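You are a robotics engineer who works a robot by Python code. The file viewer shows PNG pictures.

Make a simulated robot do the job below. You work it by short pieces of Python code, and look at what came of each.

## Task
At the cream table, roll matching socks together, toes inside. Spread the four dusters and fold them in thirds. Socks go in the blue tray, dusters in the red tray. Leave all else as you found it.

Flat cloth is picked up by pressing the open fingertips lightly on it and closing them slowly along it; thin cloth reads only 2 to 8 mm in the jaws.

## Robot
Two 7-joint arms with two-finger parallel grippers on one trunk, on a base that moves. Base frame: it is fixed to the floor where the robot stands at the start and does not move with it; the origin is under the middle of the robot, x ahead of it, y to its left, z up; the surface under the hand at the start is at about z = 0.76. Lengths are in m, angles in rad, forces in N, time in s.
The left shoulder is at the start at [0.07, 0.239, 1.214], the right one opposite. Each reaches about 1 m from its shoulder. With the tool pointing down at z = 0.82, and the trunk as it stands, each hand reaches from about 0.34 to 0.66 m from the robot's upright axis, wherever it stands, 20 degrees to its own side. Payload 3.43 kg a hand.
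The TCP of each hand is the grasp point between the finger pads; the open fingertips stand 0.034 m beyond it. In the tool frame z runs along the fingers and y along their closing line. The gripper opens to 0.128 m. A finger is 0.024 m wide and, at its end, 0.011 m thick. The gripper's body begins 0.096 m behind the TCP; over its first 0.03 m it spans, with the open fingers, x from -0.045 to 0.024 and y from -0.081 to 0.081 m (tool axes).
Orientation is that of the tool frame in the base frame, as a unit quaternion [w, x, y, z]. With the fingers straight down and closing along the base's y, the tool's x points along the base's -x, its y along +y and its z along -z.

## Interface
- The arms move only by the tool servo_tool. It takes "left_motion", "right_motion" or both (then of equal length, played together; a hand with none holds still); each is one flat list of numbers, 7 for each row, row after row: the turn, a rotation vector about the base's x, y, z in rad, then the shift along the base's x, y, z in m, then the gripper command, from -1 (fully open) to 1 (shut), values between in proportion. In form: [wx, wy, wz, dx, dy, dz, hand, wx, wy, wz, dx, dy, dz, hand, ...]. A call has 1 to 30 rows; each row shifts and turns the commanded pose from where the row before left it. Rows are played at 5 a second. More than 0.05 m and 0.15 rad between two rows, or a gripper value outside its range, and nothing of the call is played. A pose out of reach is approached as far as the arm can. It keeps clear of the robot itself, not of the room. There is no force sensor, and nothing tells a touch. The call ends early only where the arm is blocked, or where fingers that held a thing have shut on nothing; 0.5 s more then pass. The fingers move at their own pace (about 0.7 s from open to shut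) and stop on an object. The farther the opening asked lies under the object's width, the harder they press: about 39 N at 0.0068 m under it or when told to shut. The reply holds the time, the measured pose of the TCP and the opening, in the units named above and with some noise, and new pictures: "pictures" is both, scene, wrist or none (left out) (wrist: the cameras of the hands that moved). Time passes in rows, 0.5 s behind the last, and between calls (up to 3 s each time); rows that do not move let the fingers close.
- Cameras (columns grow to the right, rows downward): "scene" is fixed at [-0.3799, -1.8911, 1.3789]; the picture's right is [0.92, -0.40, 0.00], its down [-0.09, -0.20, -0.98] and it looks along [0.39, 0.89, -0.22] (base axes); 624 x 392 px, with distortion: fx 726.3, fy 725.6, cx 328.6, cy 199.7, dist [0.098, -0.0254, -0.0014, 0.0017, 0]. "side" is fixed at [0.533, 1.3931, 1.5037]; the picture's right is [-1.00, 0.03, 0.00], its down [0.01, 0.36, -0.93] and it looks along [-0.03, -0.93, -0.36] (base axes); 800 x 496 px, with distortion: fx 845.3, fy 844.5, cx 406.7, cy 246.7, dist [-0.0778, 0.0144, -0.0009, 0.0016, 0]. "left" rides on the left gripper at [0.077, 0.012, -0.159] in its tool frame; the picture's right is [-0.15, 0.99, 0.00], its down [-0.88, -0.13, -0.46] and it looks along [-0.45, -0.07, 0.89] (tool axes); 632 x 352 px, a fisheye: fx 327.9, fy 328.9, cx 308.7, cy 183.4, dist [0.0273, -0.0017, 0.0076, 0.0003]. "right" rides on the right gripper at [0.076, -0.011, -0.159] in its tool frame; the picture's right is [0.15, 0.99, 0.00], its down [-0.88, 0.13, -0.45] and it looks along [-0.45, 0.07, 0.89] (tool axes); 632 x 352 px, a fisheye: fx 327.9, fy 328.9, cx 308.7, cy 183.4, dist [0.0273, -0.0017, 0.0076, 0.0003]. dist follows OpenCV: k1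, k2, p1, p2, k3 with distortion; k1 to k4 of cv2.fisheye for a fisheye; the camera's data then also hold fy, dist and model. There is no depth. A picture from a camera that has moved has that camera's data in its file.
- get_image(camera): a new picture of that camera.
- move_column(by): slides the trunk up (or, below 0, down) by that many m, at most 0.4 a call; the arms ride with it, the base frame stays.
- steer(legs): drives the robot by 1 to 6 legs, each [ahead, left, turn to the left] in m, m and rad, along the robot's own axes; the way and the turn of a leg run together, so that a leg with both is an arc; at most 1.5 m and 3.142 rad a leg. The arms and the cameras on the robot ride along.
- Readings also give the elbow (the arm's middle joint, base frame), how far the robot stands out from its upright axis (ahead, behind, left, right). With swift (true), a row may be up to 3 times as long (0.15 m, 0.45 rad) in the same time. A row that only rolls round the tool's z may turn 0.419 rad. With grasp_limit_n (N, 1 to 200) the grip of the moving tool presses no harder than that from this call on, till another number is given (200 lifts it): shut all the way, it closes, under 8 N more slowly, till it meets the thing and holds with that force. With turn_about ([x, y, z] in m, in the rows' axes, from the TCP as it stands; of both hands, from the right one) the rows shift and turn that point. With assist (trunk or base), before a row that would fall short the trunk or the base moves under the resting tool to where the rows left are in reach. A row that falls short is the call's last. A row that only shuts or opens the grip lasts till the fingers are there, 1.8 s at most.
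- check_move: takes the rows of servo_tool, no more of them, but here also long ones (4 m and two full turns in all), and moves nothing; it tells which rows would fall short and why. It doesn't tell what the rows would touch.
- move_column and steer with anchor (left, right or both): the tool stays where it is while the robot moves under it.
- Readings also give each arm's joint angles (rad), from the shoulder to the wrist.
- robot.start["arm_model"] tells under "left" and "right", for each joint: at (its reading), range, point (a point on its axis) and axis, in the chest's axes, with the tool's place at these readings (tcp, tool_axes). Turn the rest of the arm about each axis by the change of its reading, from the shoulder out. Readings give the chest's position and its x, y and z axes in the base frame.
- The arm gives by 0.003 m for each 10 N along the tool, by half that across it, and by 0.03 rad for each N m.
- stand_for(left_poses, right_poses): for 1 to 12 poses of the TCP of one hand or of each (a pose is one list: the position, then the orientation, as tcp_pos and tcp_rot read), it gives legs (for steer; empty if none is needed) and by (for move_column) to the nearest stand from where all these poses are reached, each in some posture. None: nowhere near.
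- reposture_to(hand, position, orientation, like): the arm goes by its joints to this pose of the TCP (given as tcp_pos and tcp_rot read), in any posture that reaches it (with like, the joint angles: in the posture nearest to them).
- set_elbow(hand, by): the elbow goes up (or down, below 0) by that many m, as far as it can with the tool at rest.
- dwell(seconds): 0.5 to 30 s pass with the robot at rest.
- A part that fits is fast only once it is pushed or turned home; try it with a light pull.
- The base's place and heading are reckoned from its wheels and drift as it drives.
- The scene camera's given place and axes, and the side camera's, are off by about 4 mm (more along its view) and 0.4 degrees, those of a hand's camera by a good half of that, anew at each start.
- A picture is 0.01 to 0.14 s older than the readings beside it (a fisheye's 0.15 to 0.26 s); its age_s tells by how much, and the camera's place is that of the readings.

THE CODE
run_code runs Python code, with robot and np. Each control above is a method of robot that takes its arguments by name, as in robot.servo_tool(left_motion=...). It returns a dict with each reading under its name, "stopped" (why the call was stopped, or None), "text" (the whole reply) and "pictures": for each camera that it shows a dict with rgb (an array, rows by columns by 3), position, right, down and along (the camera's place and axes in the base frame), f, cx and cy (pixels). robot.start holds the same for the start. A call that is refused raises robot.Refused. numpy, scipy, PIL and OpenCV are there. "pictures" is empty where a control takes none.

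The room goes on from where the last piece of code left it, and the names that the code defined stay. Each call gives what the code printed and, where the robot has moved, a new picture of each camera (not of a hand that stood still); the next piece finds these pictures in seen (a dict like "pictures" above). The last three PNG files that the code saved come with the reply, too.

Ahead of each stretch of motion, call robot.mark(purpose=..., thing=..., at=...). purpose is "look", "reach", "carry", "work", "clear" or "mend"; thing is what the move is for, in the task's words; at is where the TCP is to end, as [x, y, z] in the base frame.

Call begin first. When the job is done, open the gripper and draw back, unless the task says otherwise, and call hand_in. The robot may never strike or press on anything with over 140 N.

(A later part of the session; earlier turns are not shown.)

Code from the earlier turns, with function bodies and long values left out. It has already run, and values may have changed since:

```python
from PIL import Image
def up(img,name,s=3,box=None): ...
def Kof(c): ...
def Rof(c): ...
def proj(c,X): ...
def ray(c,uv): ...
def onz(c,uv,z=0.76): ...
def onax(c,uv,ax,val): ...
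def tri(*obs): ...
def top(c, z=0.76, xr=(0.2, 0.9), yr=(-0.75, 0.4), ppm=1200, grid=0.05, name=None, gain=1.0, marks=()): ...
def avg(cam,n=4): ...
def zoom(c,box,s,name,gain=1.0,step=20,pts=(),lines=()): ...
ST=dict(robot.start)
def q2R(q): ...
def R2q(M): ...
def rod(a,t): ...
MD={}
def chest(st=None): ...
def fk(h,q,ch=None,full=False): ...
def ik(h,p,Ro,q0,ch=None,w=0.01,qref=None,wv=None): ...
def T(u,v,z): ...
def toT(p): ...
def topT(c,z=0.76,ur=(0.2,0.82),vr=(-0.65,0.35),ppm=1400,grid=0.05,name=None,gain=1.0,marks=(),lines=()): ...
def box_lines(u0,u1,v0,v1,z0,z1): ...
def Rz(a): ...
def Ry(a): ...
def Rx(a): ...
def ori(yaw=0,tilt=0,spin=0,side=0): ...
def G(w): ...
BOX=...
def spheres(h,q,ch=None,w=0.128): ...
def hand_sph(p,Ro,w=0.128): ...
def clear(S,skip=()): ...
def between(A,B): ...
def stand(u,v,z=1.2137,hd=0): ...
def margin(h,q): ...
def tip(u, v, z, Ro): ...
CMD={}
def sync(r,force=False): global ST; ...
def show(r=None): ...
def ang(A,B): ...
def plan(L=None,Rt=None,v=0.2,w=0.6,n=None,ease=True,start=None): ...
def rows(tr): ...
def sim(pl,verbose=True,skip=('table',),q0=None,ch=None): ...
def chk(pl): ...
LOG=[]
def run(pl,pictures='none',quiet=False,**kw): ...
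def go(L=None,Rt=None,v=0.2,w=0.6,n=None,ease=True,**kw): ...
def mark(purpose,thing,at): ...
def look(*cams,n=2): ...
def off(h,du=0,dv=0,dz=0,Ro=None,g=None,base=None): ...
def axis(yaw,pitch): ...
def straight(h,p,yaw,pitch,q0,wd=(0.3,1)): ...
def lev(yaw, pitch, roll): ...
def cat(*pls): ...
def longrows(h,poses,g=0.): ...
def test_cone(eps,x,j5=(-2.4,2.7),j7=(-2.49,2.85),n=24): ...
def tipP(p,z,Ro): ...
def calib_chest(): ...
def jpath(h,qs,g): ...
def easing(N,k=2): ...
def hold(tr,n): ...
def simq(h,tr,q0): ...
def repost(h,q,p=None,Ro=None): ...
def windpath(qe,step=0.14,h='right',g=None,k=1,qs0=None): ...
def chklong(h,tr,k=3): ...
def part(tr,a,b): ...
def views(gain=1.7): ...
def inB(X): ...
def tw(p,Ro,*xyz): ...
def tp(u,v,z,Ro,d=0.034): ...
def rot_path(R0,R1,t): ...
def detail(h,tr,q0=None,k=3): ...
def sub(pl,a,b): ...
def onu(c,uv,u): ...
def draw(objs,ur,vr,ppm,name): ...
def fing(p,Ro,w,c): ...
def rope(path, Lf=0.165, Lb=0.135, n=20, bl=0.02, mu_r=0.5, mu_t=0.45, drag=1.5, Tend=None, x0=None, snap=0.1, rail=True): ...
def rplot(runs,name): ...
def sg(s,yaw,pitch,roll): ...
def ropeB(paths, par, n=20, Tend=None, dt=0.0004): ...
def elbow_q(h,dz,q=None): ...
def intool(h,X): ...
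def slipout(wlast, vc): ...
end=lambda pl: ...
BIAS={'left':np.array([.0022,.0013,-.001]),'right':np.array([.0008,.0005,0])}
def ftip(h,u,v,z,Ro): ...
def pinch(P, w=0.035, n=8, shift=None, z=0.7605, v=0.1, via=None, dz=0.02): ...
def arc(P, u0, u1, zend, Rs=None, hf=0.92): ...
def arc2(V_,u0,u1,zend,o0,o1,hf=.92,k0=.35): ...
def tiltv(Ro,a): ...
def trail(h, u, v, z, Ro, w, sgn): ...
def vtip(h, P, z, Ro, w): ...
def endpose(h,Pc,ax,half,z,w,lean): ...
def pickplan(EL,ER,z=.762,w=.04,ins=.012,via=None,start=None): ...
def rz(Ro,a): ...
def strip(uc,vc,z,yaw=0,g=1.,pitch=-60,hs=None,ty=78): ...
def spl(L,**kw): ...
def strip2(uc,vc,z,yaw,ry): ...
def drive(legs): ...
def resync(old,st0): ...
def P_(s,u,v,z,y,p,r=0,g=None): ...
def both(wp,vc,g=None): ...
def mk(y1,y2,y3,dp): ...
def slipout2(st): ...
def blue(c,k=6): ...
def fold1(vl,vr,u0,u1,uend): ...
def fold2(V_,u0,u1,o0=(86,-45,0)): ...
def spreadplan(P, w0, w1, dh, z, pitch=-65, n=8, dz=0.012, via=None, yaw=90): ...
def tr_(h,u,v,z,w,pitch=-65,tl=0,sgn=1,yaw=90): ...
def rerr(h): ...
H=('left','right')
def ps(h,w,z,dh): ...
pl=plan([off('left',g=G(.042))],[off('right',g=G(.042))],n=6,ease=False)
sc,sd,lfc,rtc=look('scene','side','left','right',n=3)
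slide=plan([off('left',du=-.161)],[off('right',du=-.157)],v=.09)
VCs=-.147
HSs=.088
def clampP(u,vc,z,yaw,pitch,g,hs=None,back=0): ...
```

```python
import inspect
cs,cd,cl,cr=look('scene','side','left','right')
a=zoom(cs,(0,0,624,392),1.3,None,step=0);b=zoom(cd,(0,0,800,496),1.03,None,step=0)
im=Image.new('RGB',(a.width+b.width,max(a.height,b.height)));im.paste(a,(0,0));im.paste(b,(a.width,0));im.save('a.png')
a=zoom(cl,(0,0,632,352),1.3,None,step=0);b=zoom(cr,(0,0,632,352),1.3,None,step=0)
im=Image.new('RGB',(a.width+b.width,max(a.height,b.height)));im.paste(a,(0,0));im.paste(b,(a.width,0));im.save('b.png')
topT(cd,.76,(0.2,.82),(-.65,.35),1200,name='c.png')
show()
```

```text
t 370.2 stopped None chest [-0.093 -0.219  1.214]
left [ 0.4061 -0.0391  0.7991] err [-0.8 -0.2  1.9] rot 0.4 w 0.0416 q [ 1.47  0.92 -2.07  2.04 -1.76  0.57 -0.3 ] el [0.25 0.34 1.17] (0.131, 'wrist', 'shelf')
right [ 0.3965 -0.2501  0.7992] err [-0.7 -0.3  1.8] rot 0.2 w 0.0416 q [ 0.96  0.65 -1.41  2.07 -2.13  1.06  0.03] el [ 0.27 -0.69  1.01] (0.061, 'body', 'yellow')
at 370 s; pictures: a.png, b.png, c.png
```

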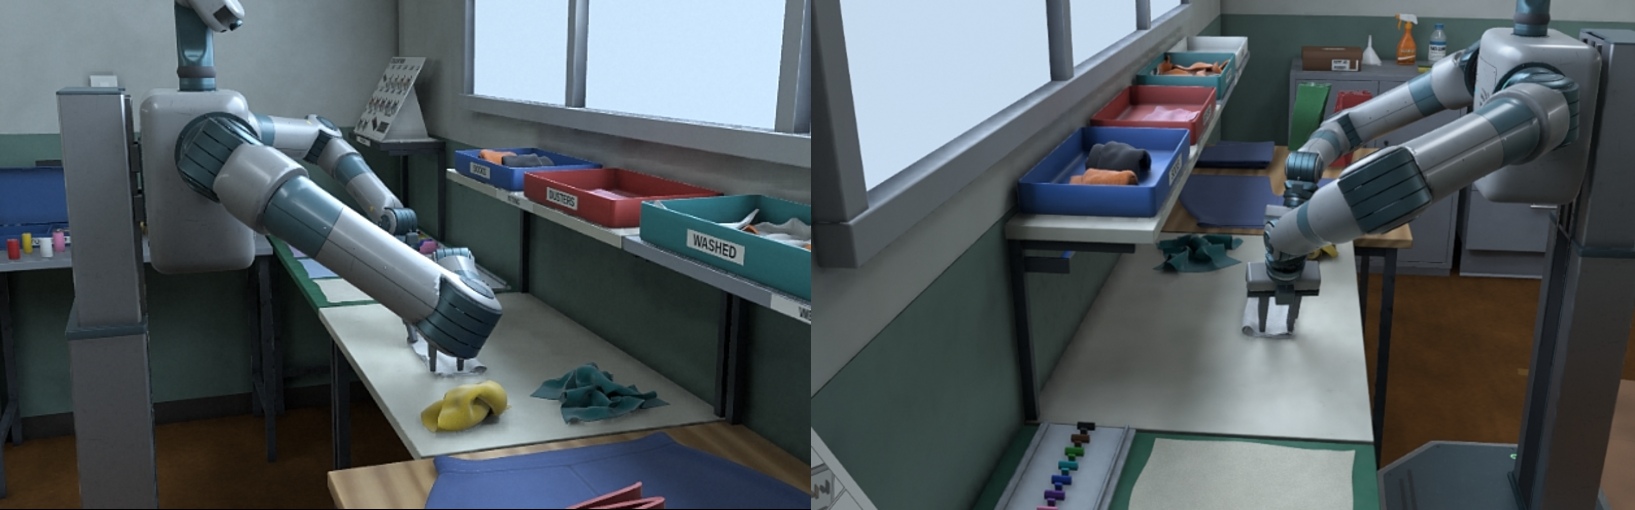

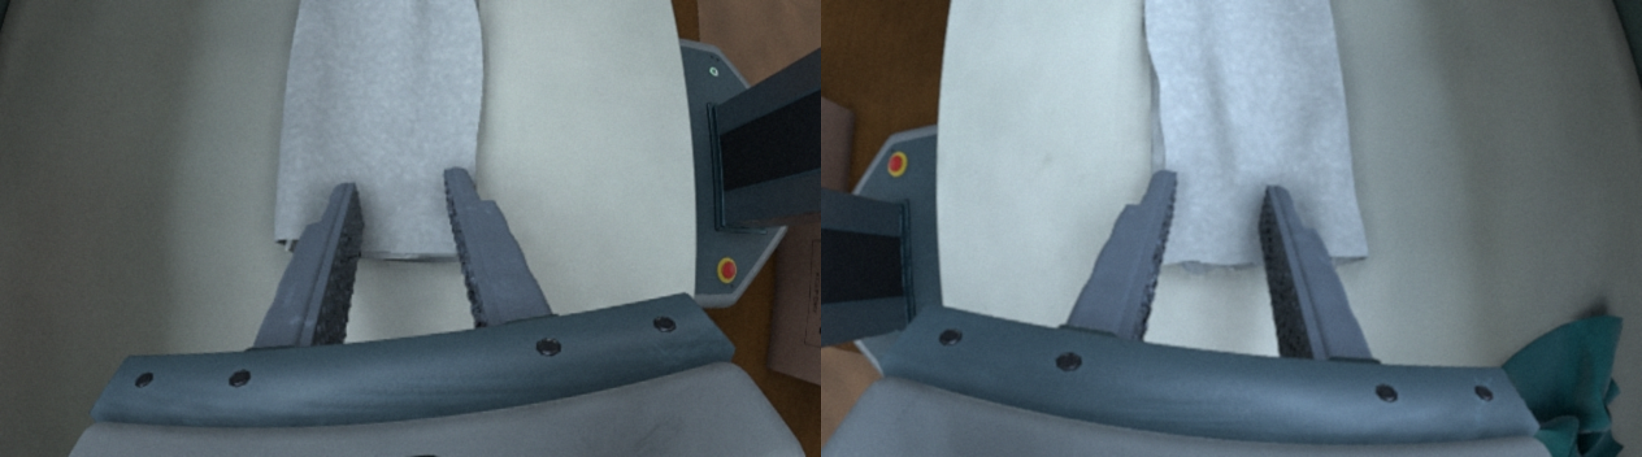

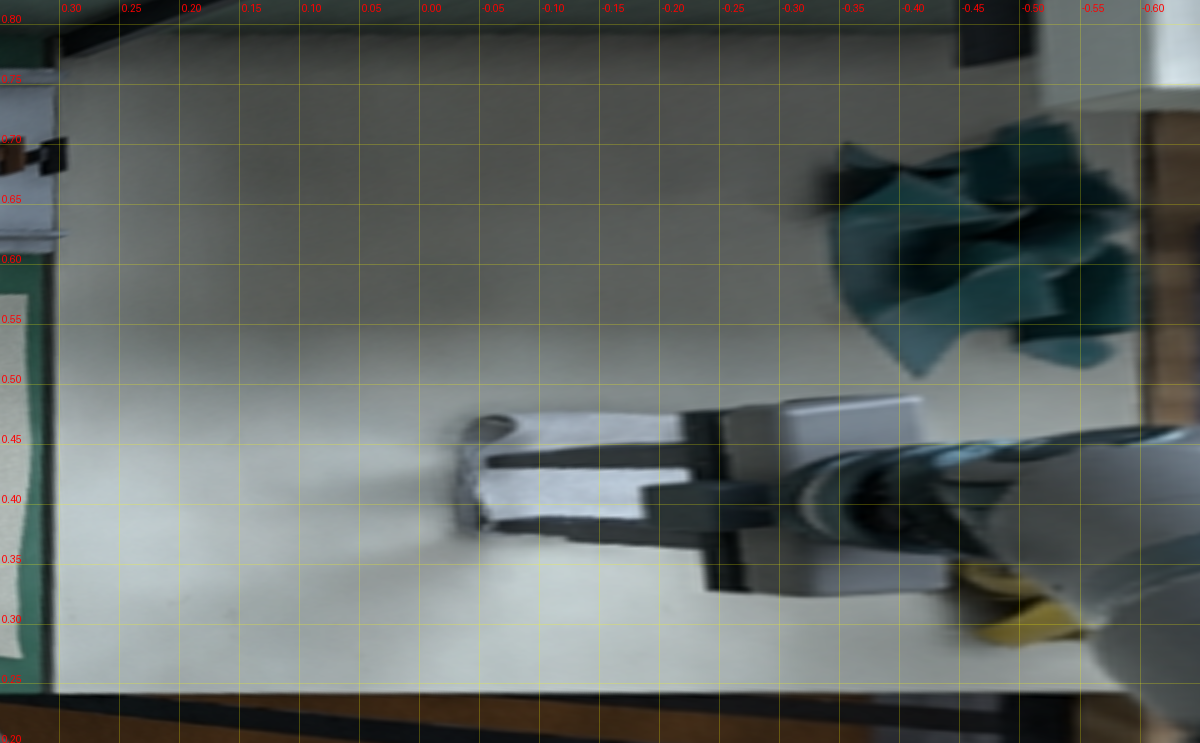

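```python
H=('left','right')
for h in H: print(h,MD[h]['rg'].round(2).tolist())
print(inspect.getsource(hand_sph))
def cl(u,vc,z,yaw,pitch,g,roll,hs=.088,back=0):
    o=[]
    for h,s in(('left',1),('right',-1)):
        Ro=sg(s,yaw,pitch,roll);o.append((tp(u,vc+s*hs,z,Ro,.034+back)+T(*BIAS[h]),Ro,g))
    return o
for roll in(-90,90):
  for yaw in (80,90):
    print('== roll',roll,'yaw',yaw)
    sl=plan([off('left',du=-.161)],[off('right',du=-.157)],v=.1)
    q=sim(sl)
    up=[off(h,dz=.03,base=end(sl)[h]) for h in H]
    b=spl([up,cl(.2265,-.147,.81,yaw,-48,G(.07),roll),cl(.2265,-.147,.766,yaw,-45,G(.07),roll)],start=end(sl),w=.7)
    q=sim(b,q0=q)
    c=spl([cl(.25,-.147,.9,yaw,-45,1,roll),cl(.40,-.25,1.2,78,-45,1,roll),cl(.56,-.36,1.27,75,-50,1,roll),cl(.71,-.36,1.2,72,-52,1,roll),cl(.64,-.36,1.115,78,-55,1,roll)],start=end(b))
    q=sim(c,q0=q)
```

```text
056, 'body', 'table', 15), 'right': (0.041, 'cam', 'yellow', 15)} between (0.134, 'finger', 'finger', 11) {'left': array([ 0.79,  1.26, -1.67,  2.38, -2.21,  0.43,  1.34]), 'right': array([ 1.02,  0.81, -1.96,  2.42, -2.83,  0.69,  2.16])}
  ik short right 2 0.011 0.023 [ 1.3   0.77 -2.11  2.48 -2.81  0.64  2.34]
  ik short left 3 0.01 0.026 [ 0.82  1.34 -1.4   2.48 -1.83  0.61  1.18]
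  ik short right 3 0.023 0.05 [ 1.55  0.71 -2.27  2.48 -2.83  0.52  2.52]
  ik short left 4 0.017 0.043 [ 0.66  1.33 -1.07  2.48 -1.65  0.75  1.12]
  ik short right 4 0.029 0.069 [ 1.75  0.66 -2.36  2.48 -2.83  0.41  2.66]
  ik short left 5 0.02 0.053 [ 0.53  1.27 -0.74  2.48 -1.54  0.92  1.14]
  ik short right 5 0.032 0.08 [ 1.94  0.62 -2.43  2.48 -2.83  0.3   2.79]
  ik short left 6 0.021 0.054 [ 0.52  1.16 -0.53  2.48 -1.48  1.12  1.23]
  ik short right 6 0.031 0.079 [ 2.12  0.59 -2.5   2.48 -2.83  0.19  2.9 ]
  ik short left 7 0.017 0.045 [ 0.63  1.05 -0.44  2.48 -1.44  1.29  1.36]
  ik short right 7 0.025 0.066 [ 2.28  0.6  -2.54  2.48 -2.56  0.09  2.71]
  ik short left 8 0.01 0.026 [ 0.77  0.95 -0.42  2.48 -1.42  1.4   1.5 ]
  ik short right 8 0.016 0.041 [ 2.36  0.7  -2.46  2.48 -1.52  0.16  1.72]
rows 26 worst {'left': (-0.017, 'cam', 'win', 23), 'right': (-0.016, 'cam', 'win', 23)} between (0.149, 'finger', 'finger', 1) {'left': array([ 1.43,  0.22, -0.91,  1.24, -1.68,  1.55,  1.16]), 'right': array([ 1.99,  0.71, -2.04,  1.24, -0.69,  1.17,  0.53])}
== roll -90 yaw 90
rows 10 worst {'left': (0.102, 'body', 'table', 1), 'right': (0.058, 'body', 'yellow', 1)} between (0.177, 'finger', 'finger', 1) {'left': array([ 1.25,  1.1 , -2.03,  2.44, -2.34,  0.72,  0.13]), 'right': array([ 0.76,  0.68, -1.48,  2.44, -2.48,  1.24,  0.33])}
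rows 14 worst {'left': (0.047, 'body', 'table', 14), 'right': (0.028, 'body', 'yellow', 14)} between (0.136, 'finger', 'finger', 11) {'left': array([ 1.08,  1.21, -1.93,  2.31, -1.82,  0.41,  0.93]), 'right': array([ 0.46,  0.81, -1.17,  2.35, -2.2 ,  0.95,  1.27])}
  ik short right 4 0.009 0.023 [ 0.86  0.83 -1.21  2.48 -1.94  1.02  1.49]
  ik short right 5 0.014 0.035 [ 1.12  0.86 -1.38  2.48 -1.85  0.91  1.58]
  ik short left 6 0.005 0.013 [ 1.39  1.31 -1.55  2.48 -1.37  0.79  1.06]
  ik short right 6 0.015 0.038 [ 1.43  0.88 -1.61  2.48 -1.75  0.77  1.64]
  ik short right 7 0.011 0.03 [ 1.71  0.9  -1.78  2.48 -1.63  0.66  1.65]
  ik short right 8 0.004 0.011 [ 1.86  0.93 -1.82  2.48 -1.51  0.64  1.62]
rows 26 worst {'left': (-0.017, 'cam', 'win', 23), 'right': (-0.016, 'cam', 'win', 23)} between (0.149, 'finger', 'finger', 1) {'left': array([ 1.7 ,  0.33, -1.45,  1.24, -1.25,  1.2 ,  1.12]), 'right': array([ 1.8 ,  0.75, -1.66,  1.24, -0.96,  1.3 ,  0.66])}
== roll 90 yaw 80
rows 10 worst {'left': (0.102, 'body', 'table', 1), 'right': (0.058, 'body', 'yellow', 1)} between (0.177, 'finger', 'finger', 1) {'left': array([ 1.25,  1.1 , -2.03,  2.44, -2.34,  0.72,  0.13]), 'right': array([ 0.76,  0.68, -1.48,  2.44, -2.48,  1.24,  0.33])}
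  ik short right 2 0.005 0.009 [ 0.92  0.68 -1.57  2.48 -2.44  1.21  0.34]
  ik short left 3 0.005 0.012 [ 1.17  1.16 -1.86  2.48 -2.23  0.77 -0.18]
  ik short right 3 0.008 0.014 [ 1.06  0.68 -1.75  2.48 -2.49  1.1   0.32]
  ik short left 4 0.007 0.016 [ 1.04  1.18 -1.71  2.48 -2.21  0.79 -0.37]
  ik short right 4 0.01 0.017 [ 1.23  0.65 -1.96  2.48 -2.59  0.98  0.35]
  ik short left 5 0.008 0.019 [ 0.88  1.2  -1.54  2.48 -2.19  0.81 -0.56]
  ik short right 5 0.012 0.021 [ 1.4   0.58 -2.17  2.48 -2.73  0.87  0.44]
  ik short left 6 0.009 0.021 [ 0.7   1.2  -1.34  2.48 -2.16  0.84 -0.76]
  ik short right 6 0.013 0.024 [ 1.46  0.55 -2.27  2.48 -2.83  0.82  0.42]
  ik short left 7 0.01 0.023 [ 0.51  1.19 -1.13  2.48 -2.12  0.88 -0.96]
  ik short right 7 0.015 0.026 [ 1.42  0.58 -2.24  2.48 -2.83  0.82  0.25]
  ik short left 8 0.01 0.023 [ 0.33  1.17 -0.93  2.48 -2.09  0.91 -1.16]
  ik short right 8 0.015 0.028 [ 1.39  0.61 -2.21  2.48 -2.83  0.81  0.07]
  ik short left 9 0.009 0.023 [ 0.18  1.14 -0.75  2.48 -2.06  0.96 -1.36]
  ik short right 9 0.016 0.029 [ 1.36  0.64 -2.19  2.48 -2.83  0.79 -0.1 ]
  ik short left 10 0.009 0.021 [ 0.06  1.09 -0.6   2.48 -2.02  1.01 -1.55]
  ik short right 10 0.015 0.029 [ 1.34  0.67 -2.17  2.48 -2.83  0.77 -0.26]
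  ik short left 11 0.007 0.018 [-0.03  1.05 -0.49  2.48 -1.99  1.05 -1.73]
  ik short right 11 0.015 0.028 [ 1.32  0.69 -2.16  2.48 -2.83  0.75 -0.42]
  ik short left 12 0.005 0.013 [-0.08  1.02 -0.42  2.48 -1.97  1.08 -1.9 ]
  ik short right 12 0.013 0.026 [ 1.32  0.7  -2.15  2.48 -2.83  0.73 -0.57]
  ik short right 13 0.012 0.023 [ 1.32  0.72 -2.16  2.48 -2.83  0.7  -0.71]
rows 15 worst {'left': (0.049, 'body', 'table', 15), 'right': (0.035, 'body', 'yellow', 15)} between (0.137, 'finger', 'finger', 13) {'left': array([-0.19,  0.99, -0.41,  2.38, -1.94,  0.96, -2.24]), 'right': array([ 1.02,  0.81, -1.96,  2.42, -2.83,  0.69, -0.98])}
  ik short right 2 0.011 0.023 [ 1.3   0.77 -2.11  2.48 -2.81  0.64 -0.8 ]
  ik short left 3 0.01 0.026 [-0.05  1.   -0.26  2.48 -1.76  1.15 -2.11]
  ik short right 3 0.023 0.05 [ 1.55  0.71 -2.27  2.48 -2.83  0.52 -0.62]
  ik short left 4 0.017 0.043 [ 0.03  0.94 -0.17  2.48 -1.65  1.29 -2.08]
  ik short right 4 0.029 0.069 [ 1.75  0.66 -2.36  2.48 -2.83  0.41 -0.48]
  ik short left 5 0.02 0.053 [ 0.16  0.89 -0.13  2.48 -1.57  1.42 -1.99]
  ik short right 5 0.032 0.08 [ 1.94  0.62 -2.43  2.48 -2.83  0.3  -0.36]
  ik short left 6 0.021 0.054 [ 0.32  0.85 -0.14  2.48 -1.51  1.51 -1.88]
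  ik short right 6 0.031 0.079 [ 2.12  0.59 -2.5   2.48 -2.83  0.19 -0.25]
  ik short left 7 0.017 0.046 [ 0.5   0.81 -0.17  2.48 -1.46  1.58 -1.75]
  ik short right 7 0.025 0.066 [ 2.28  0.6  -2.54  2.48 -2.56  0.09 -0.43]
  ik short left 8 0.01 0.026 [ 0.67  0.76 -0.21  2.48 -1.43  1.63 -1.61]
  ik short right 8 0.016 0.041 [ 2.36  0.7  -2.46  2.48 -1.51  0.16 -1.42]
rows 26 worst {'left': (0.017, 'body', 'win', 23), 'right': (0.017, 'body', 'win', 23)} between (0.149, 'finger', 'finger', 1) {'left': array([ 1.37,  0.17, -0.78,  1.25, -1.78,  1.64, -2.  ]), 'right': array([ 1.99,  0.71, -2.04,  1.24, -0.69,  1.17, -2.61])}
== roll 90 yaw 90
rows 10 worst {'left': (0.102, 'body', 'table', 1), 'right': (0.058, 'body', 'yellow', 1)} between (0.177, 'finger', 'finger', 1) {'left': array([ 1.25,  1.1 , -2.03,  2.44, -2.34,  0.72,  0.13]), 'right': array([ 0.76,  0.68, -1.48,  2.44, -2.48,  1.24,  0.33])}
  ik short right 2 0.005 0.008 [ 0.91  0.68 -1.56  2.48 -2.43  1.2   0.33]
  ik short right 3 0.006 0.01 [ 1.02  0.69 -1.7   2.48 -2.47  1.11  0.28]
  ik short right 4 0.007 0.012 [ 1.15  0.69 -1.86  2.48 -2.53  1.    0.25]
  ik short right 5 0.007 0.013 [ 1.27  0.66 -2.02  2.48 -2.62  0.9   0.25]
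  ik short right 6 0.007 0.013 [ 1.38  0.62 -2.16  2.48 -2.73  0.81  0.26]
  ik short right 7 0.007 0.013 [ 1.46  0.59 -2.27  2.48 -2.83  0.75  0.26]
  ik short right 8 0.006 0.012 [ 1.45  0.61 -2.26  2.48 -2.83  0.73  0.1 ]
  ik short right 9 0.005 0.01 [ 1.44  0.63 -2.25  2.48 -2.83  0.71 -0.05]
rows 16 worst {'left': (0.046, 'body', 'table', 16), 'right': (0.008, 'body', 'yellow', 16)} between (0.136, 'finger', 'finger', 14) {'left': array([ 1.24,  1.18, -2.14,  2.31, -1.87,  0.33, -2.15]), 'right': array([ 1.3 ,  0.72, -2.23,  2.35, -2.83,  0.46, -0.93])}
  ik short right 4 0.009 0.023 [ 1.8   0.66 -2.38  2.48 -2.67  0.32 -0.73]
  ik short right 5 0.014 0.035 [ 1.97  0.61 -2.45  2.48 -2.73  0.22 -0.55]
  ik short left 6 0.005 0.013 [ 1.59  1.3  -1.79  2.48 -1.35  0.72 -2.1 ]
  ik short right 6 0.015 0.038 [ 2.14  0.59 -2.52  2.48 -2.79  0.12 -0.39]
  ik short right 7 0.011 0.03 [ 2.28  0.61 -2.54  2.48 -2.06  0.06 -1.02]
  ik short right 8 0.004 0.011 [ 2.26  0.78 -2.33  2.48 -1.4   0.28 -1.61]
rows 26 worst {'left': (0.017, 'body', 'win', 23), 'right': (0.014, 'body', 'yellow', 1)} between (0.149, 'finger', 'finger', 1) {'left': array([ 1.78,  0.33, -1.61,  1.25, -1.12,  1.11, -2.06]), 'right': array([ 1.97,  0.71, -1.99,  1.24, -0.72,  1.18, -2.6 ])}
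at 370 s; pictures: none, as the robot has not moved
```

```python
for h in H: print(h,MD[h]['rg'].round(2).tolist())
ch=stand(-.17,-.219);print(toT(ch[0]))
q0={}
for h in H:
    q=np.array(ST[h+'_joint angles'])
    for t in np.linspace(-.1,-.17,6): q,e1,e2=ik(h,CMD[h][0],CMD[h][1],q,stand(t,-.219))
    q0[h]=q
print(q0)
for roll in(-90,90):
  for yaw in (88,):
    print('== roll',roll,'yaw',yaw)
    sl=plan([off('left',du=-.161)],[off('right',du=-.157)],v=.1)
    q=sim(sl,q0=q0,ch=ch)
    up=[off(h,dz=.03,base=end(sl)[h]) for h in H]
    b=spl([up,cl(.2265,-.147,.81,yaw,-48,G(.07),roll),cl(.2265,-.147,.766,yaw,-45,G(.07),roll)],start=end(sl),w=.7)
    q=sim(b,q0=q,ch=ch)
    c=spl([cl(.25,-.147,.9,yaw,-45,1,roll),cl(.40,-.25,1.2,82,-45,1,roll),cl(.56,-.36,1.27,78,-50,1,roll),cl(.68,-.36,1.2,75,-52,1,roll),cl(.64,-.36,1.115,80,-55,1,roll)],start=end(b))
    q=sim(c,q0=q,ch=ch)
```

```text
left [[-1.15, 2.97], [-0.4, 2.57], [-2.57, 2.57], [0.03, 2.51], [-2.86, 2.86], [-2.01, 2.01], [-3.0, 3.0]]
right [[-1.15, 2.97], [-0.4, 2.57], [-2.57, 2.57], [0.03, 2.51], [-2.86, 2.86], [-2.01, 2.01], [-3.0, 3.0]]
[-0.162  -0.219   1.2117]
{'left': array([ 1.45143824,  0.83011878, -2.00270916,  1.79969593, -1.46361953,
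        0.61629323, -0.59098272]), 'right': array([ 1.01372586,  0.59531226, -1.39405478,  1.84162911, -1.96711026,
        1.01803203, -0.15742583])}
== roll -90 yaw 88
rows 10 worst {'left': (0.102, 'body', 'table', 1), 'right': (0.058, 'body', 'yellow', 1)} between (0.177, 'finger', 'finger', 1) {'left': array([ 1.36,  1.03, -2.04,  2.27, -2.08,  0.65, -0.04]), 'right': array([ 0.85,  0.68, -1.43,  2.29, -2.31,  1.14,  0.21])}
rows 14 worst {'left': (0.049, 'body', 'table', 14), 'right': (0.033, 'body', 'yellow', 14)} between (0.136, 'finger', 'finger', 11) {'left': array([ 1.19,  1.14, -1.95,  2.17, -1.56,  0.41,  0.78]), 'right': array([ 0.53,  0.77, -1.11,  2.22, -2.06,  0.96,  1.19])}
  ik short right 22 0.005 0.013 [ 1.79  0.26 -0.96  0.17 -1.54  1.73  0.31]
  ik short right 24 0.011 0.028 [ 1.74  0.22 -0.99  0.06 -1.55  1.75  0.14]
  ik short right 25 0.02 0.051 [ 1.72  0.22 -1.01  0.06 -1.54  1.77  0.12]
rows 25 worst {'left': (0.007, 'cam', 'win', 23), 'right': (0.001, 'cam', 'sill', 25)} between (0.149, 'finger', 'finger', 1) {'left': array([ 1.76,  0.14, -1.62,  0.77, -0.99,  1.25,  0.76]), 'right': array([ 1.72,  0.22, -1.01,  0.06, -1.54,  1.77,  0.12])}
== roll 90 yaw 88
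rows 10 worst {'left': (0.102, 'body', 'table', 1), 'right': (0.058, 'body', 'yellow', 1)} between (0.177, 'finger', 'finger', 1) {'left': array([ 1.36,  1.03, -2.04,  2.27, -2.08,  0.65, -0.04]), 'right': array([ 0.85,  0.68, -1.43,  2.29, -2.31,  1.14,  0.21])}
rows 16 worst {'left': (0.046, 'body', 'table', 16), 'right': (0.013, 'body', 'yellow', 16)} between (0.136, 'finger', 'finger', 14) {'left': array([ 1.53,  1.02, -2.41,  2.17, -1.43,  0.17, -2.43]), 'right': array([ 1.16,  0.79, -1.91,  2.22, -2.27,  0.49, -1.49])}
  ik short right 22 0.005 0.013 [ 1.83  0.27 -1.54  0.17 -0.97  1.67 -2.85]
rows 25 worst {'left': (0.034, 'finger', 'rL', 25), 'right': (0.018, 'body', 'yellow', 1)} between (0.149, 'finger', 'finger', 1) {'left': array([ 1.86,  0.12, -1.93,  0.77, -0.67,  1.16, -2.48]), 'right': array([ 1.73,  0.53, -1.55,  0.77, -0.99,  1.49, -2.7 ])}
at 370 s; pictures: none, as the robot has not moved
```

```python
print([k for k in ST]); 
for k in ST:
    if 'stand' in k or 'out' in k: print(k,ST[k])
print(LOG[-1][-700:])
def q_at(u,v):
    q0={};c0=toT(ST['chest position'])
    for h in H:
        q=np.array(ST[h+'_joint angles'])
        for t in np.linspace(0,1,7)[1:]: q,e1,e2=ik(h,CMD[h][0],CMD[h][1],q,stand(c0[0]-.008+(u-c0[0]+.008)*t,c0[1]+(v-c0[1])*t))
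        q0[h]=q
    return q0
for su,sv in((-.135,-.30),(-.145,-.28)):
  ch=stand(su,sv);q0=q_at(su,sv);print('##',toT(ch[0]),{h:q0[h].round(2) for h in H})
  for roll in(-90,90):
    yaw=88
    print('== roll',roll,'yaw',yaw)
    sl=plan([off('left',du=-.161)],[off('right',du=-.157)],v=.1)
    q=sim(sl,q0=q0,ch=ch,verbose=False)
    up=[off(h,dz=.03,base=end(sl)[h]) for h in H]
    b=spl([up,cl(.2265,-.147,.81,yaw,-48,G(.07),roll),cl(.2265,-.147,.766,yaw,-45,G(.07),roll)],start=end(sl),w=.7)
    q=sim(b,q0=q,ch=ch)
    c=spl([cl(.28,-.147,.9,yaw,-45,1,roll),cl(.42,-.25,1.2,82,-45,1,roll),cl(.56,-.36,1.27,78,-50,1,roll),cl(.675,-.36,1.2,74,-52,1,roll),cl(.64,-.36,1.115,78,-55,1,roll)],start=end(b))
    q=sim(c,q0=q,ch=ch)
```

```text
['stopped', 'text', 'clock', 'left_tcp_pos', 'left_tcp_rot', 'left_gripper_width', 'left_joint angles', 'left_elbow', 'right_tcp_pos', 'right_tcp_rot', 'right_gripper_width', 'right_joint angles', 'right_elbow', 'trunk travel left (down, up)', 'robot x, y, heading', 'stands out', 'chest position', 'chest axes', 'pictures', 'arm_model', "left joints allow a turn about the tool's z of", "right joints allow a turn about the tool's z of", 'stopped in row 12 (left hand)']
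stands out [0.56, 0.3, 0.65, 0.54]
left joints allow a turn about the tool's z of [2.793, -3.316]
right joints allow a turn about the tool's z of [3.84, -4.189]
nt angles: [1.466, 0.923, -2.07, 2.04, -1.763, 0.574, -0.297]
left_elbow: [0.296, 0.309, 1.169]
right_tcp_pos: [0.3615, -0.2985, 0.7992]
right_tcp_rot: [-0.15, 0.791, 0.55, 0.22]
right_gripper_width: 0.0416
right_joint angles: [0.955, 0.648, -1.412, 2.068, -2.128, 1.059, 0.031]
right_elbow: [0.18, -0.721, 1.01]
left joints allow a turn about the tool's z of: [2.793, -3.316]
right joints allow a turn about the tool's z of: [3.84, -4.189]
trunk travel left (down, up): [-0.694, 0.246]
robot x, y, heading: [-0.1212, -0.2053, -0.134]
stands out: [0.56, 0.3, 0.65, 0.54]
chest position: [-0.1197, -0.2051, 1.214]
chest axes: [[0.9914, -0.1308, -0.0025], [0.1308, 0.9914, -0.0003], [0.0025, 0.0, 1.0]]
## [-0.127  -0.3     1.2117] {'left': array([ 1.45,  1.02, -2.02,  1.86, -1.39,  0.64, -0.78]), 'right': array([ 0.99,  0.44, -1.42,  1.88, -2.12,  1.08,  0.04])}
== roll -90 yaw 88
rows 14 worst {'left': (0.049, 'body', 'table', 14), 'right': (0.024, 'elbow', 'wood', 14)} between (0.136, 'finger', 'finger', 11) {'left': array([ 1.27,  1.33, -2.08,  2.16, -1.2 ,  0.44,  0.29]), 'right': array([ 0.42,  0.53, -1.07,  2.25, -2.28,  1.15,  1.31])}
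rows 24 worst {'left': (0.014, 'cam', 'win', 21), 'right': (0.014, 'cam', 'win', 22)} between (0.149, 'finger', 'finger', 1) {'left': array([ 1.83,  0.4 , -1.74,  1.12, -0.93,  1.14,  0.84]), 'right': array([ 1.4 ,  0.45, -0.76,  1.12, -1.62,  1.71,  0.84])}
== roll 90 yaw 88
rows 16 worst {'left': (0.046, 'body', 'table', 16), 'right': (0.013, 'body', 'yellow', 16)} between (0.137, 'finger', 'finger', 14) {'left': array([ 1.3 ,  1.33, -2.11,  2.16, -1.18,  0.43, -2.86]), 'right': array([ 1.17,  0.56, -1.99,  2.25, -2.63,  0.61, -1.03])}
rows 24 worst {'left': (0.035, 'finger', 'rL', 24), 'right': (0.013, 'body', 'yellow', 1)} between (0.149, 'finger', 'finger', 1) {'left': array([ 1.84,  0.39, -1.77,  1.12, -0.91,  1.13, -2.31]), 'right': array([ 1.81,  0.58, -1.7 ,  1.12, -0.94,  1.25, -2.44])}
## [-0.137  -0.28    1.2117] {'left': array([ 1.45,  0.97, -2.01,  1.84, -1.41,  0.63, -0.73]), 'right': array([ 1.  ,  0.48, -1.41,  1.87, -2.08,  1.07, -0.01])}
== roll -90 yaw 88
rows 14 worst {'left': (0.049, 'body', 'table', 14), 'right': (0.033, 'body', 'yellow', 14)} between (0.136, 'finger', 'finger', 11) {'left': array([ 1.25,  1.28, -2.05,  2.16, -1.28,  0.42,  0.41]), 'right': array([ 0.45,  0.59, -1.07,  2.25, -2.23,  1.1 ,  1.29])}
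rows 24 worst {'left': (0.014, 'cam', 'win', 21), 'right': (0.014, 'cam', 'win', 22)} between (0.149, 'finger', 'finger', 1) {'left': array([ 1.81,  0.34, -1.72,  1.05, -0.94,  1.15,  0.84]), 'right': array([ 1.43,  0.47, -0.81,  1.05, -1.58,  1.69,  0.77])}
== roll 90 yaw 88
rows 16 worst {'left': (0.046, 'body', 'table', 16), 'right': (0.013, 'body', 'yellow', 16)} between (0.137, 'finger', 'finger', 14) {'left': array([ 1.33,  1.27, -2.15,  2.16, -1.25,  0.39, -2.76]), 'right': array([ 1.17,  0.62, -1.97,  2.25, -2.55,  0.57, -1.13])}
rows 24 worst {'left': (0.035, 'finger', 'rL', 24), 'right': (0.013, 'body', 'yellow', 1)} between (0.149, 'finger', 'finger', 1) {'left': array([ 1.85,  0.33, -1.8 ,  1.05, -0.87,  1.12, -2.33]), 'right': array([ 1.79,  0.57, -1.68,  1.05, -0.93,  1.3 , -2.5 ])}
at 370 s; pictures: none, as the robot has not moved
```

```python
sl=plan([off('left',du=-.161)],[off('right',du=-.157)],v=.1)
mark('carry','grey duster',end(sl)['left'][0])
r=robot.steer(legs=[[-.047,-.06,0]],anchor='both');print(r['text'][:600]);sync(r);show()
```

```text
clock: 372.6
left_tcp_pos: [0.3978, -0.0908, 0.7989]
left_tcp_rot: [0.181, 0.693, -0.671, 0.19]
left_gripper_width: 0.0419
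left_joint angles: [1.459, 0.981, -2.018, 1.861, -1.433, 0.623, -0.707]
left_elbow: [0.226, 0.272, 1.171]
right_tcp_pos: [0.3608, -0.2993, 0.7992]
right_tcp_rot: [-0.149, 0.792, 0.549, 0.22]
right_gripper_width: 0.0416
right_joint angles: [0.997, 0.482, -1.401, 1.88, -2.093, 1.077, -0.002]
right_elbow: [0.169, -0.717, 1.005]
trunk travel left (down, up): [-0.694, 0.246]
robot x, y, heading: [-0.1797, -0.2576, -0.127]
stands out: [0.61, 0.3, 0.66, 0.48]
chest position: [-0.
t 372.6 stopped None chest [-0.14  -0.278  1.214]
left [ 0.4061 -0.0395  0.7989] err [-0.7 -0.6  1.7] rot 0.3 w 0.0419 q [ 1.46  0.98 -2.02  1.86 -1.43  0.62 -0.71] el [0.19 0.3  1.17] (0.131, 'wrist', 'shelf')
right [ 0.3959 -0.251   0.7992] err [-1.3 -1.2  1.8] rot 0.4 w 0.0416 q [ 1.    0.48 -1.4   1.88 -2.09  1.08 -0.  ] el [ 0.26 -0.69  1.  ] (0.06, 'body', 'yellow')
at 373 s; pictures: scene, side
```

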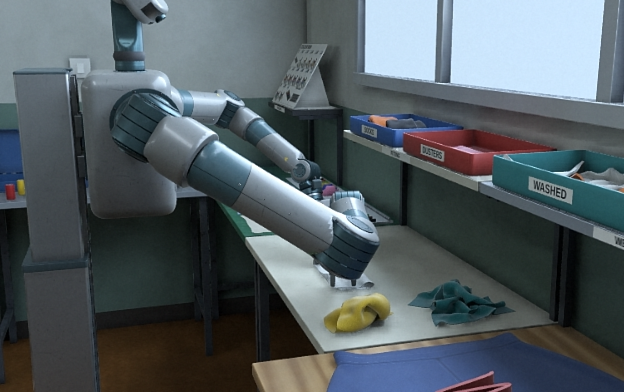

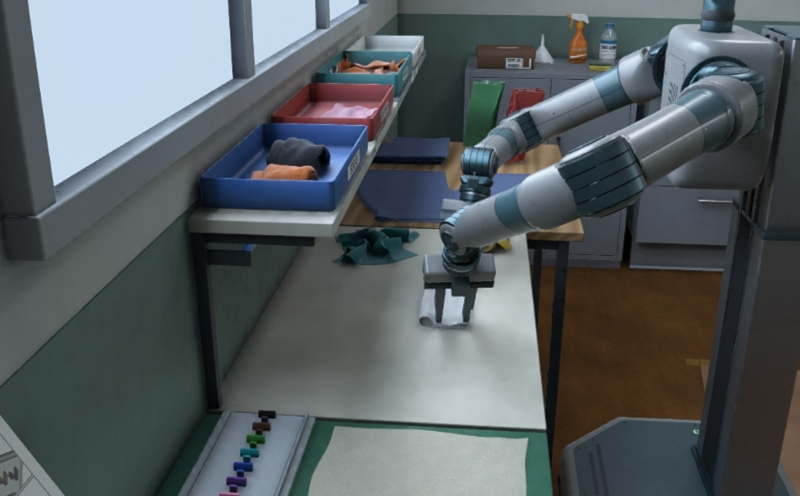

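```python
cl_,cr_=look('left','right')
def pair(a,b,name):
    im=Image.new('RGB',(a.width+b.width,max(a.height,b.height)));im.paste(a,(0,0));im.paste(b,(a.width,0));im.save(name)
pair(topT(cl_,.7605,(.2,.52),(-.3,.02),2200,.02),topT(cr_,.7605,(.2,.52),(-.3,.02),2200,.02),'a.png')
```

```text
at 373 s; pictures: a.png
```

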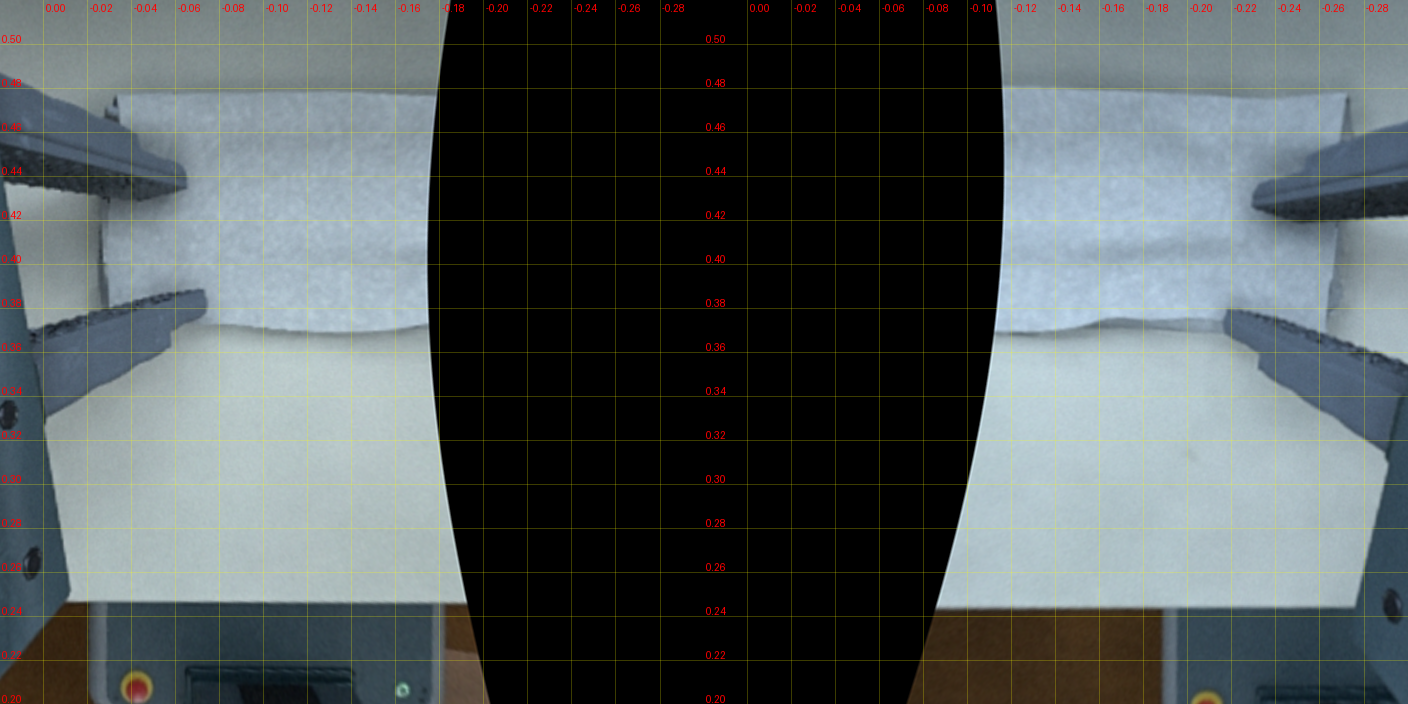

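```python
def corners(p,Ro,w):
    return np.array([toT(p+Ro@[x,s*(w/2+t),z]) for s in(-1,1) for t in(0,.011) for x in(-.012,.012) for z in(.034,.02,0)])
def lowest(pl):
    return {h:[round(float(corners(t[0][i],t[1][i],(1-t[2][i])*.064)[:,2].min()),3) for i in range(len(t[0]))] for h,t in pl.items()}
def cl(u,vc,z,yaw,pitch,g,roll=-90,hs=.088,back=0,tl=0):
    o=[]
    for h,s in(('left',1),('right',-1)):
        Ro=tiltv(sg(s,yaw,pitch,roll),tl);o.append((tp(u,vc+s*hs,z,Ro,.034+back)+T(*BIAS[h]),Ro,g))
    return o
sl=plan([off('left',du=-.158)],[off('right',du=-.155)],v=.1)
q=sim(sl)
up=[off(h,dz=.018,base=end(sl)[h]) for h in H]
b=spl([up,cl(.229,-.148,.818,89,-48,G(.07))],start=end(sl),w=.7)
q=sim(b,q0=q);print(lowest(b))
chk(cat(sl,b))
```

```text
rows 9 worst {'left': (0.102, 'body', 'table', 1), 'right': (0.058, 'body', 'yellow', 1)} between (0.177, 'finger', 'finger', 1) {'left': array([ 1.38,  1.19, -2.09,  2.28, -1.96,  0.6 , -0.28]), 'right': array([ 0.84,  0.52, -1.46,  2.27, -2.4 ,  1.24,  0.31])}
rows 13 worst {'left': (0.107, 'body', 'table', 12), 'right': (0.049, 'body', 'yellow', 11)} between (0.135, 'finger', 'finger', 11) {'left': array([ 1.4 ,  1.32, -2.05,  2.27, -1.41,  0.54,  0.64]), 'right': array([ 0.56,  0.56, -1.05,  2.32, -2.16,  1.26,  1.39])}
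{'left': [0.762, 0.779, 0.783, 0.785, 0.787, 0.788, 0.789, 0.789, 0.789, 0.788, 0.788, 0.788, 0.787, 0.787], 'right': [0.762, 0.78, 0.783, 0.786, 0.787, 0.788, 0.789, 0.789, 0.789, 0.788, 0.788, 0.788, 0.787, 0.787]}
every row is in reach
at 373 s; pictures: scene, side
```

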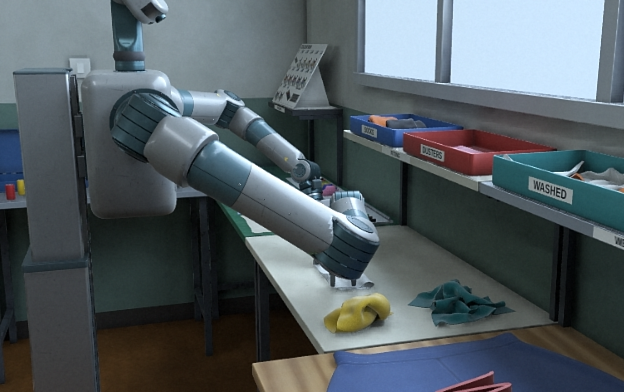

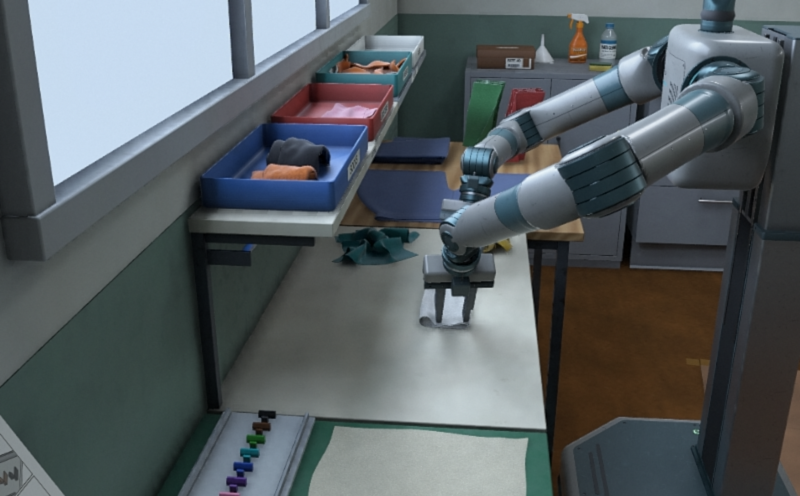

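```python
mark('carry','grey duster',end(sl)['left'][0])
run(sl)
cl_,cr_=look('left','right')
pair(topT(cl_,.7605,(.16,.40),(-.3,.02),2200,.02),topT(cr_,.7605,(.16,.40),(-.3,.02),2200,.02),'a.png')
```

```text
t 374.8 stopped None chest [-0.14  -0.277  1.214]
left [ 0.2489 -0.0394  0.7993] err [ 0.1 -0.5  2.1] rot 0.5 w 0.0424 q [ 1.38  1.2  -2.08  2.3  -1.99  0.6  -0.25] el [0.1  0.35 1.16] (0.264, 'fore', 'green')
right [ 0.2419 -0.2511  0.7994] err [-0.3 -1.2  2. ] rot 0.6 w 0.0419 q [ 0.84  0.52 -1.46  2.29 -2.42  1.26  0.34] el [ 0.22 -0.7   0.96] (0.059, 'body', 'yellow')
at 375 s; pictures: scene, right, left, side, a.png
```

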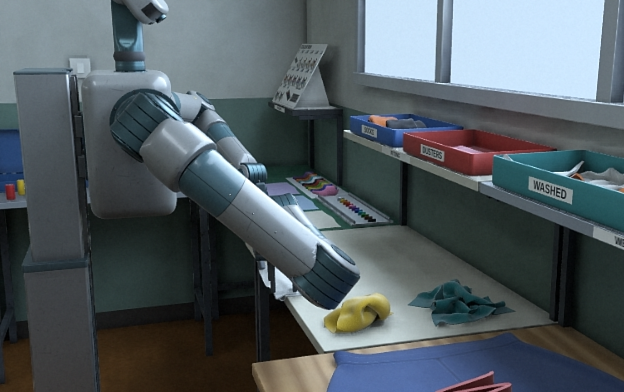

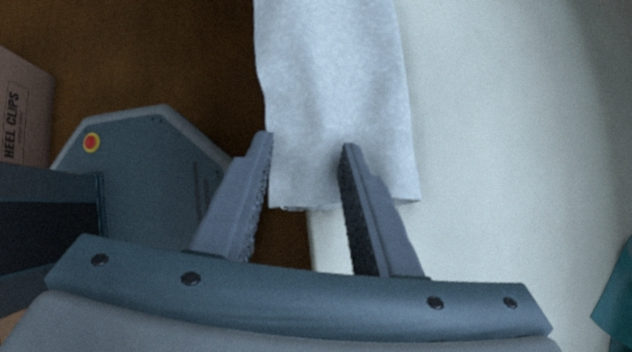

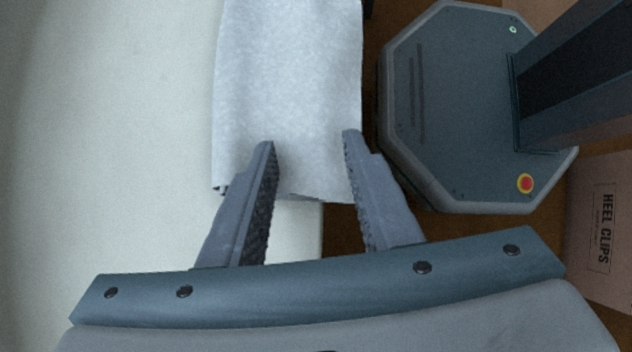

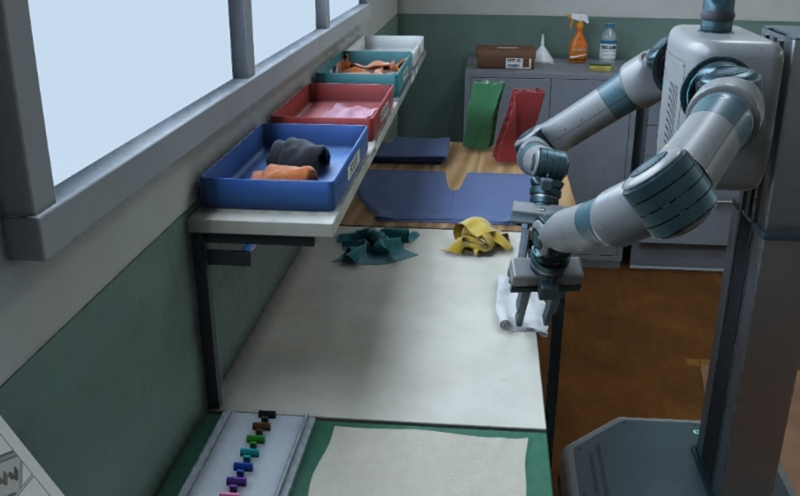

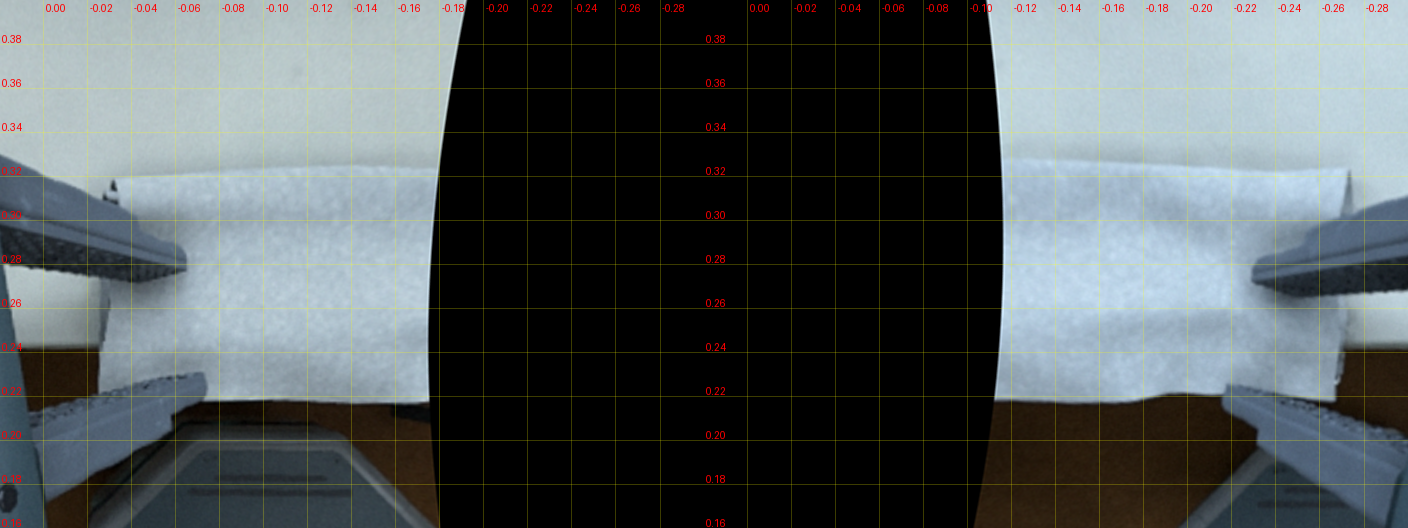

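```python
up=[off(h,dz=.018) for h in H]
b=spl([up,cl(.2265,-.147,.818,88.5,-48,G(.07))],w=.7)
mark('reach','grey duster',cl(.2265,-.147,.764,88.5,-45,G(.07))[0][0])
run(b)
cl_,cr_,cd,cs=look('left','right','side','scene')
pair(zoom(cd,(450,230,610,370),5,None,step=0),zoom(cs,(220,210,380,350),5,None,step=0),'b.png')
pair(topT(cl_,.7605,(.16,.40),(-.3,.02),2200,.02),topT(cr_,.7605,(.16,.40),(-.3,.02),2200,.02),'a.png')
```

```text
t 378.6 stopped None chest [-0.14  -0.277  1.214]
left [ 0.2263 -0.036   0.8444] err [-0.2 -0.1  1.1] rot 0.3 w 0.0694 q [ 1.41  1.34 -2.06  2.29 -1.44  0.54  0.67] el [0.05 0.37 1.18] (0.231, 'body', 'green')
right [ 0.2258 -0.2585  0.8452] err [-0.5 -1.   1.9] rot 0.6 w 0.0699 q [ 0.56  0.56 -1.04  2.35 -2.19  1.29  1.43] el [ 0.14 -0.72  0.9 ] (0.052, 'elbow', 'wood')
at 379 s; pictures: scene, right, left, side, b.png, a.png
```

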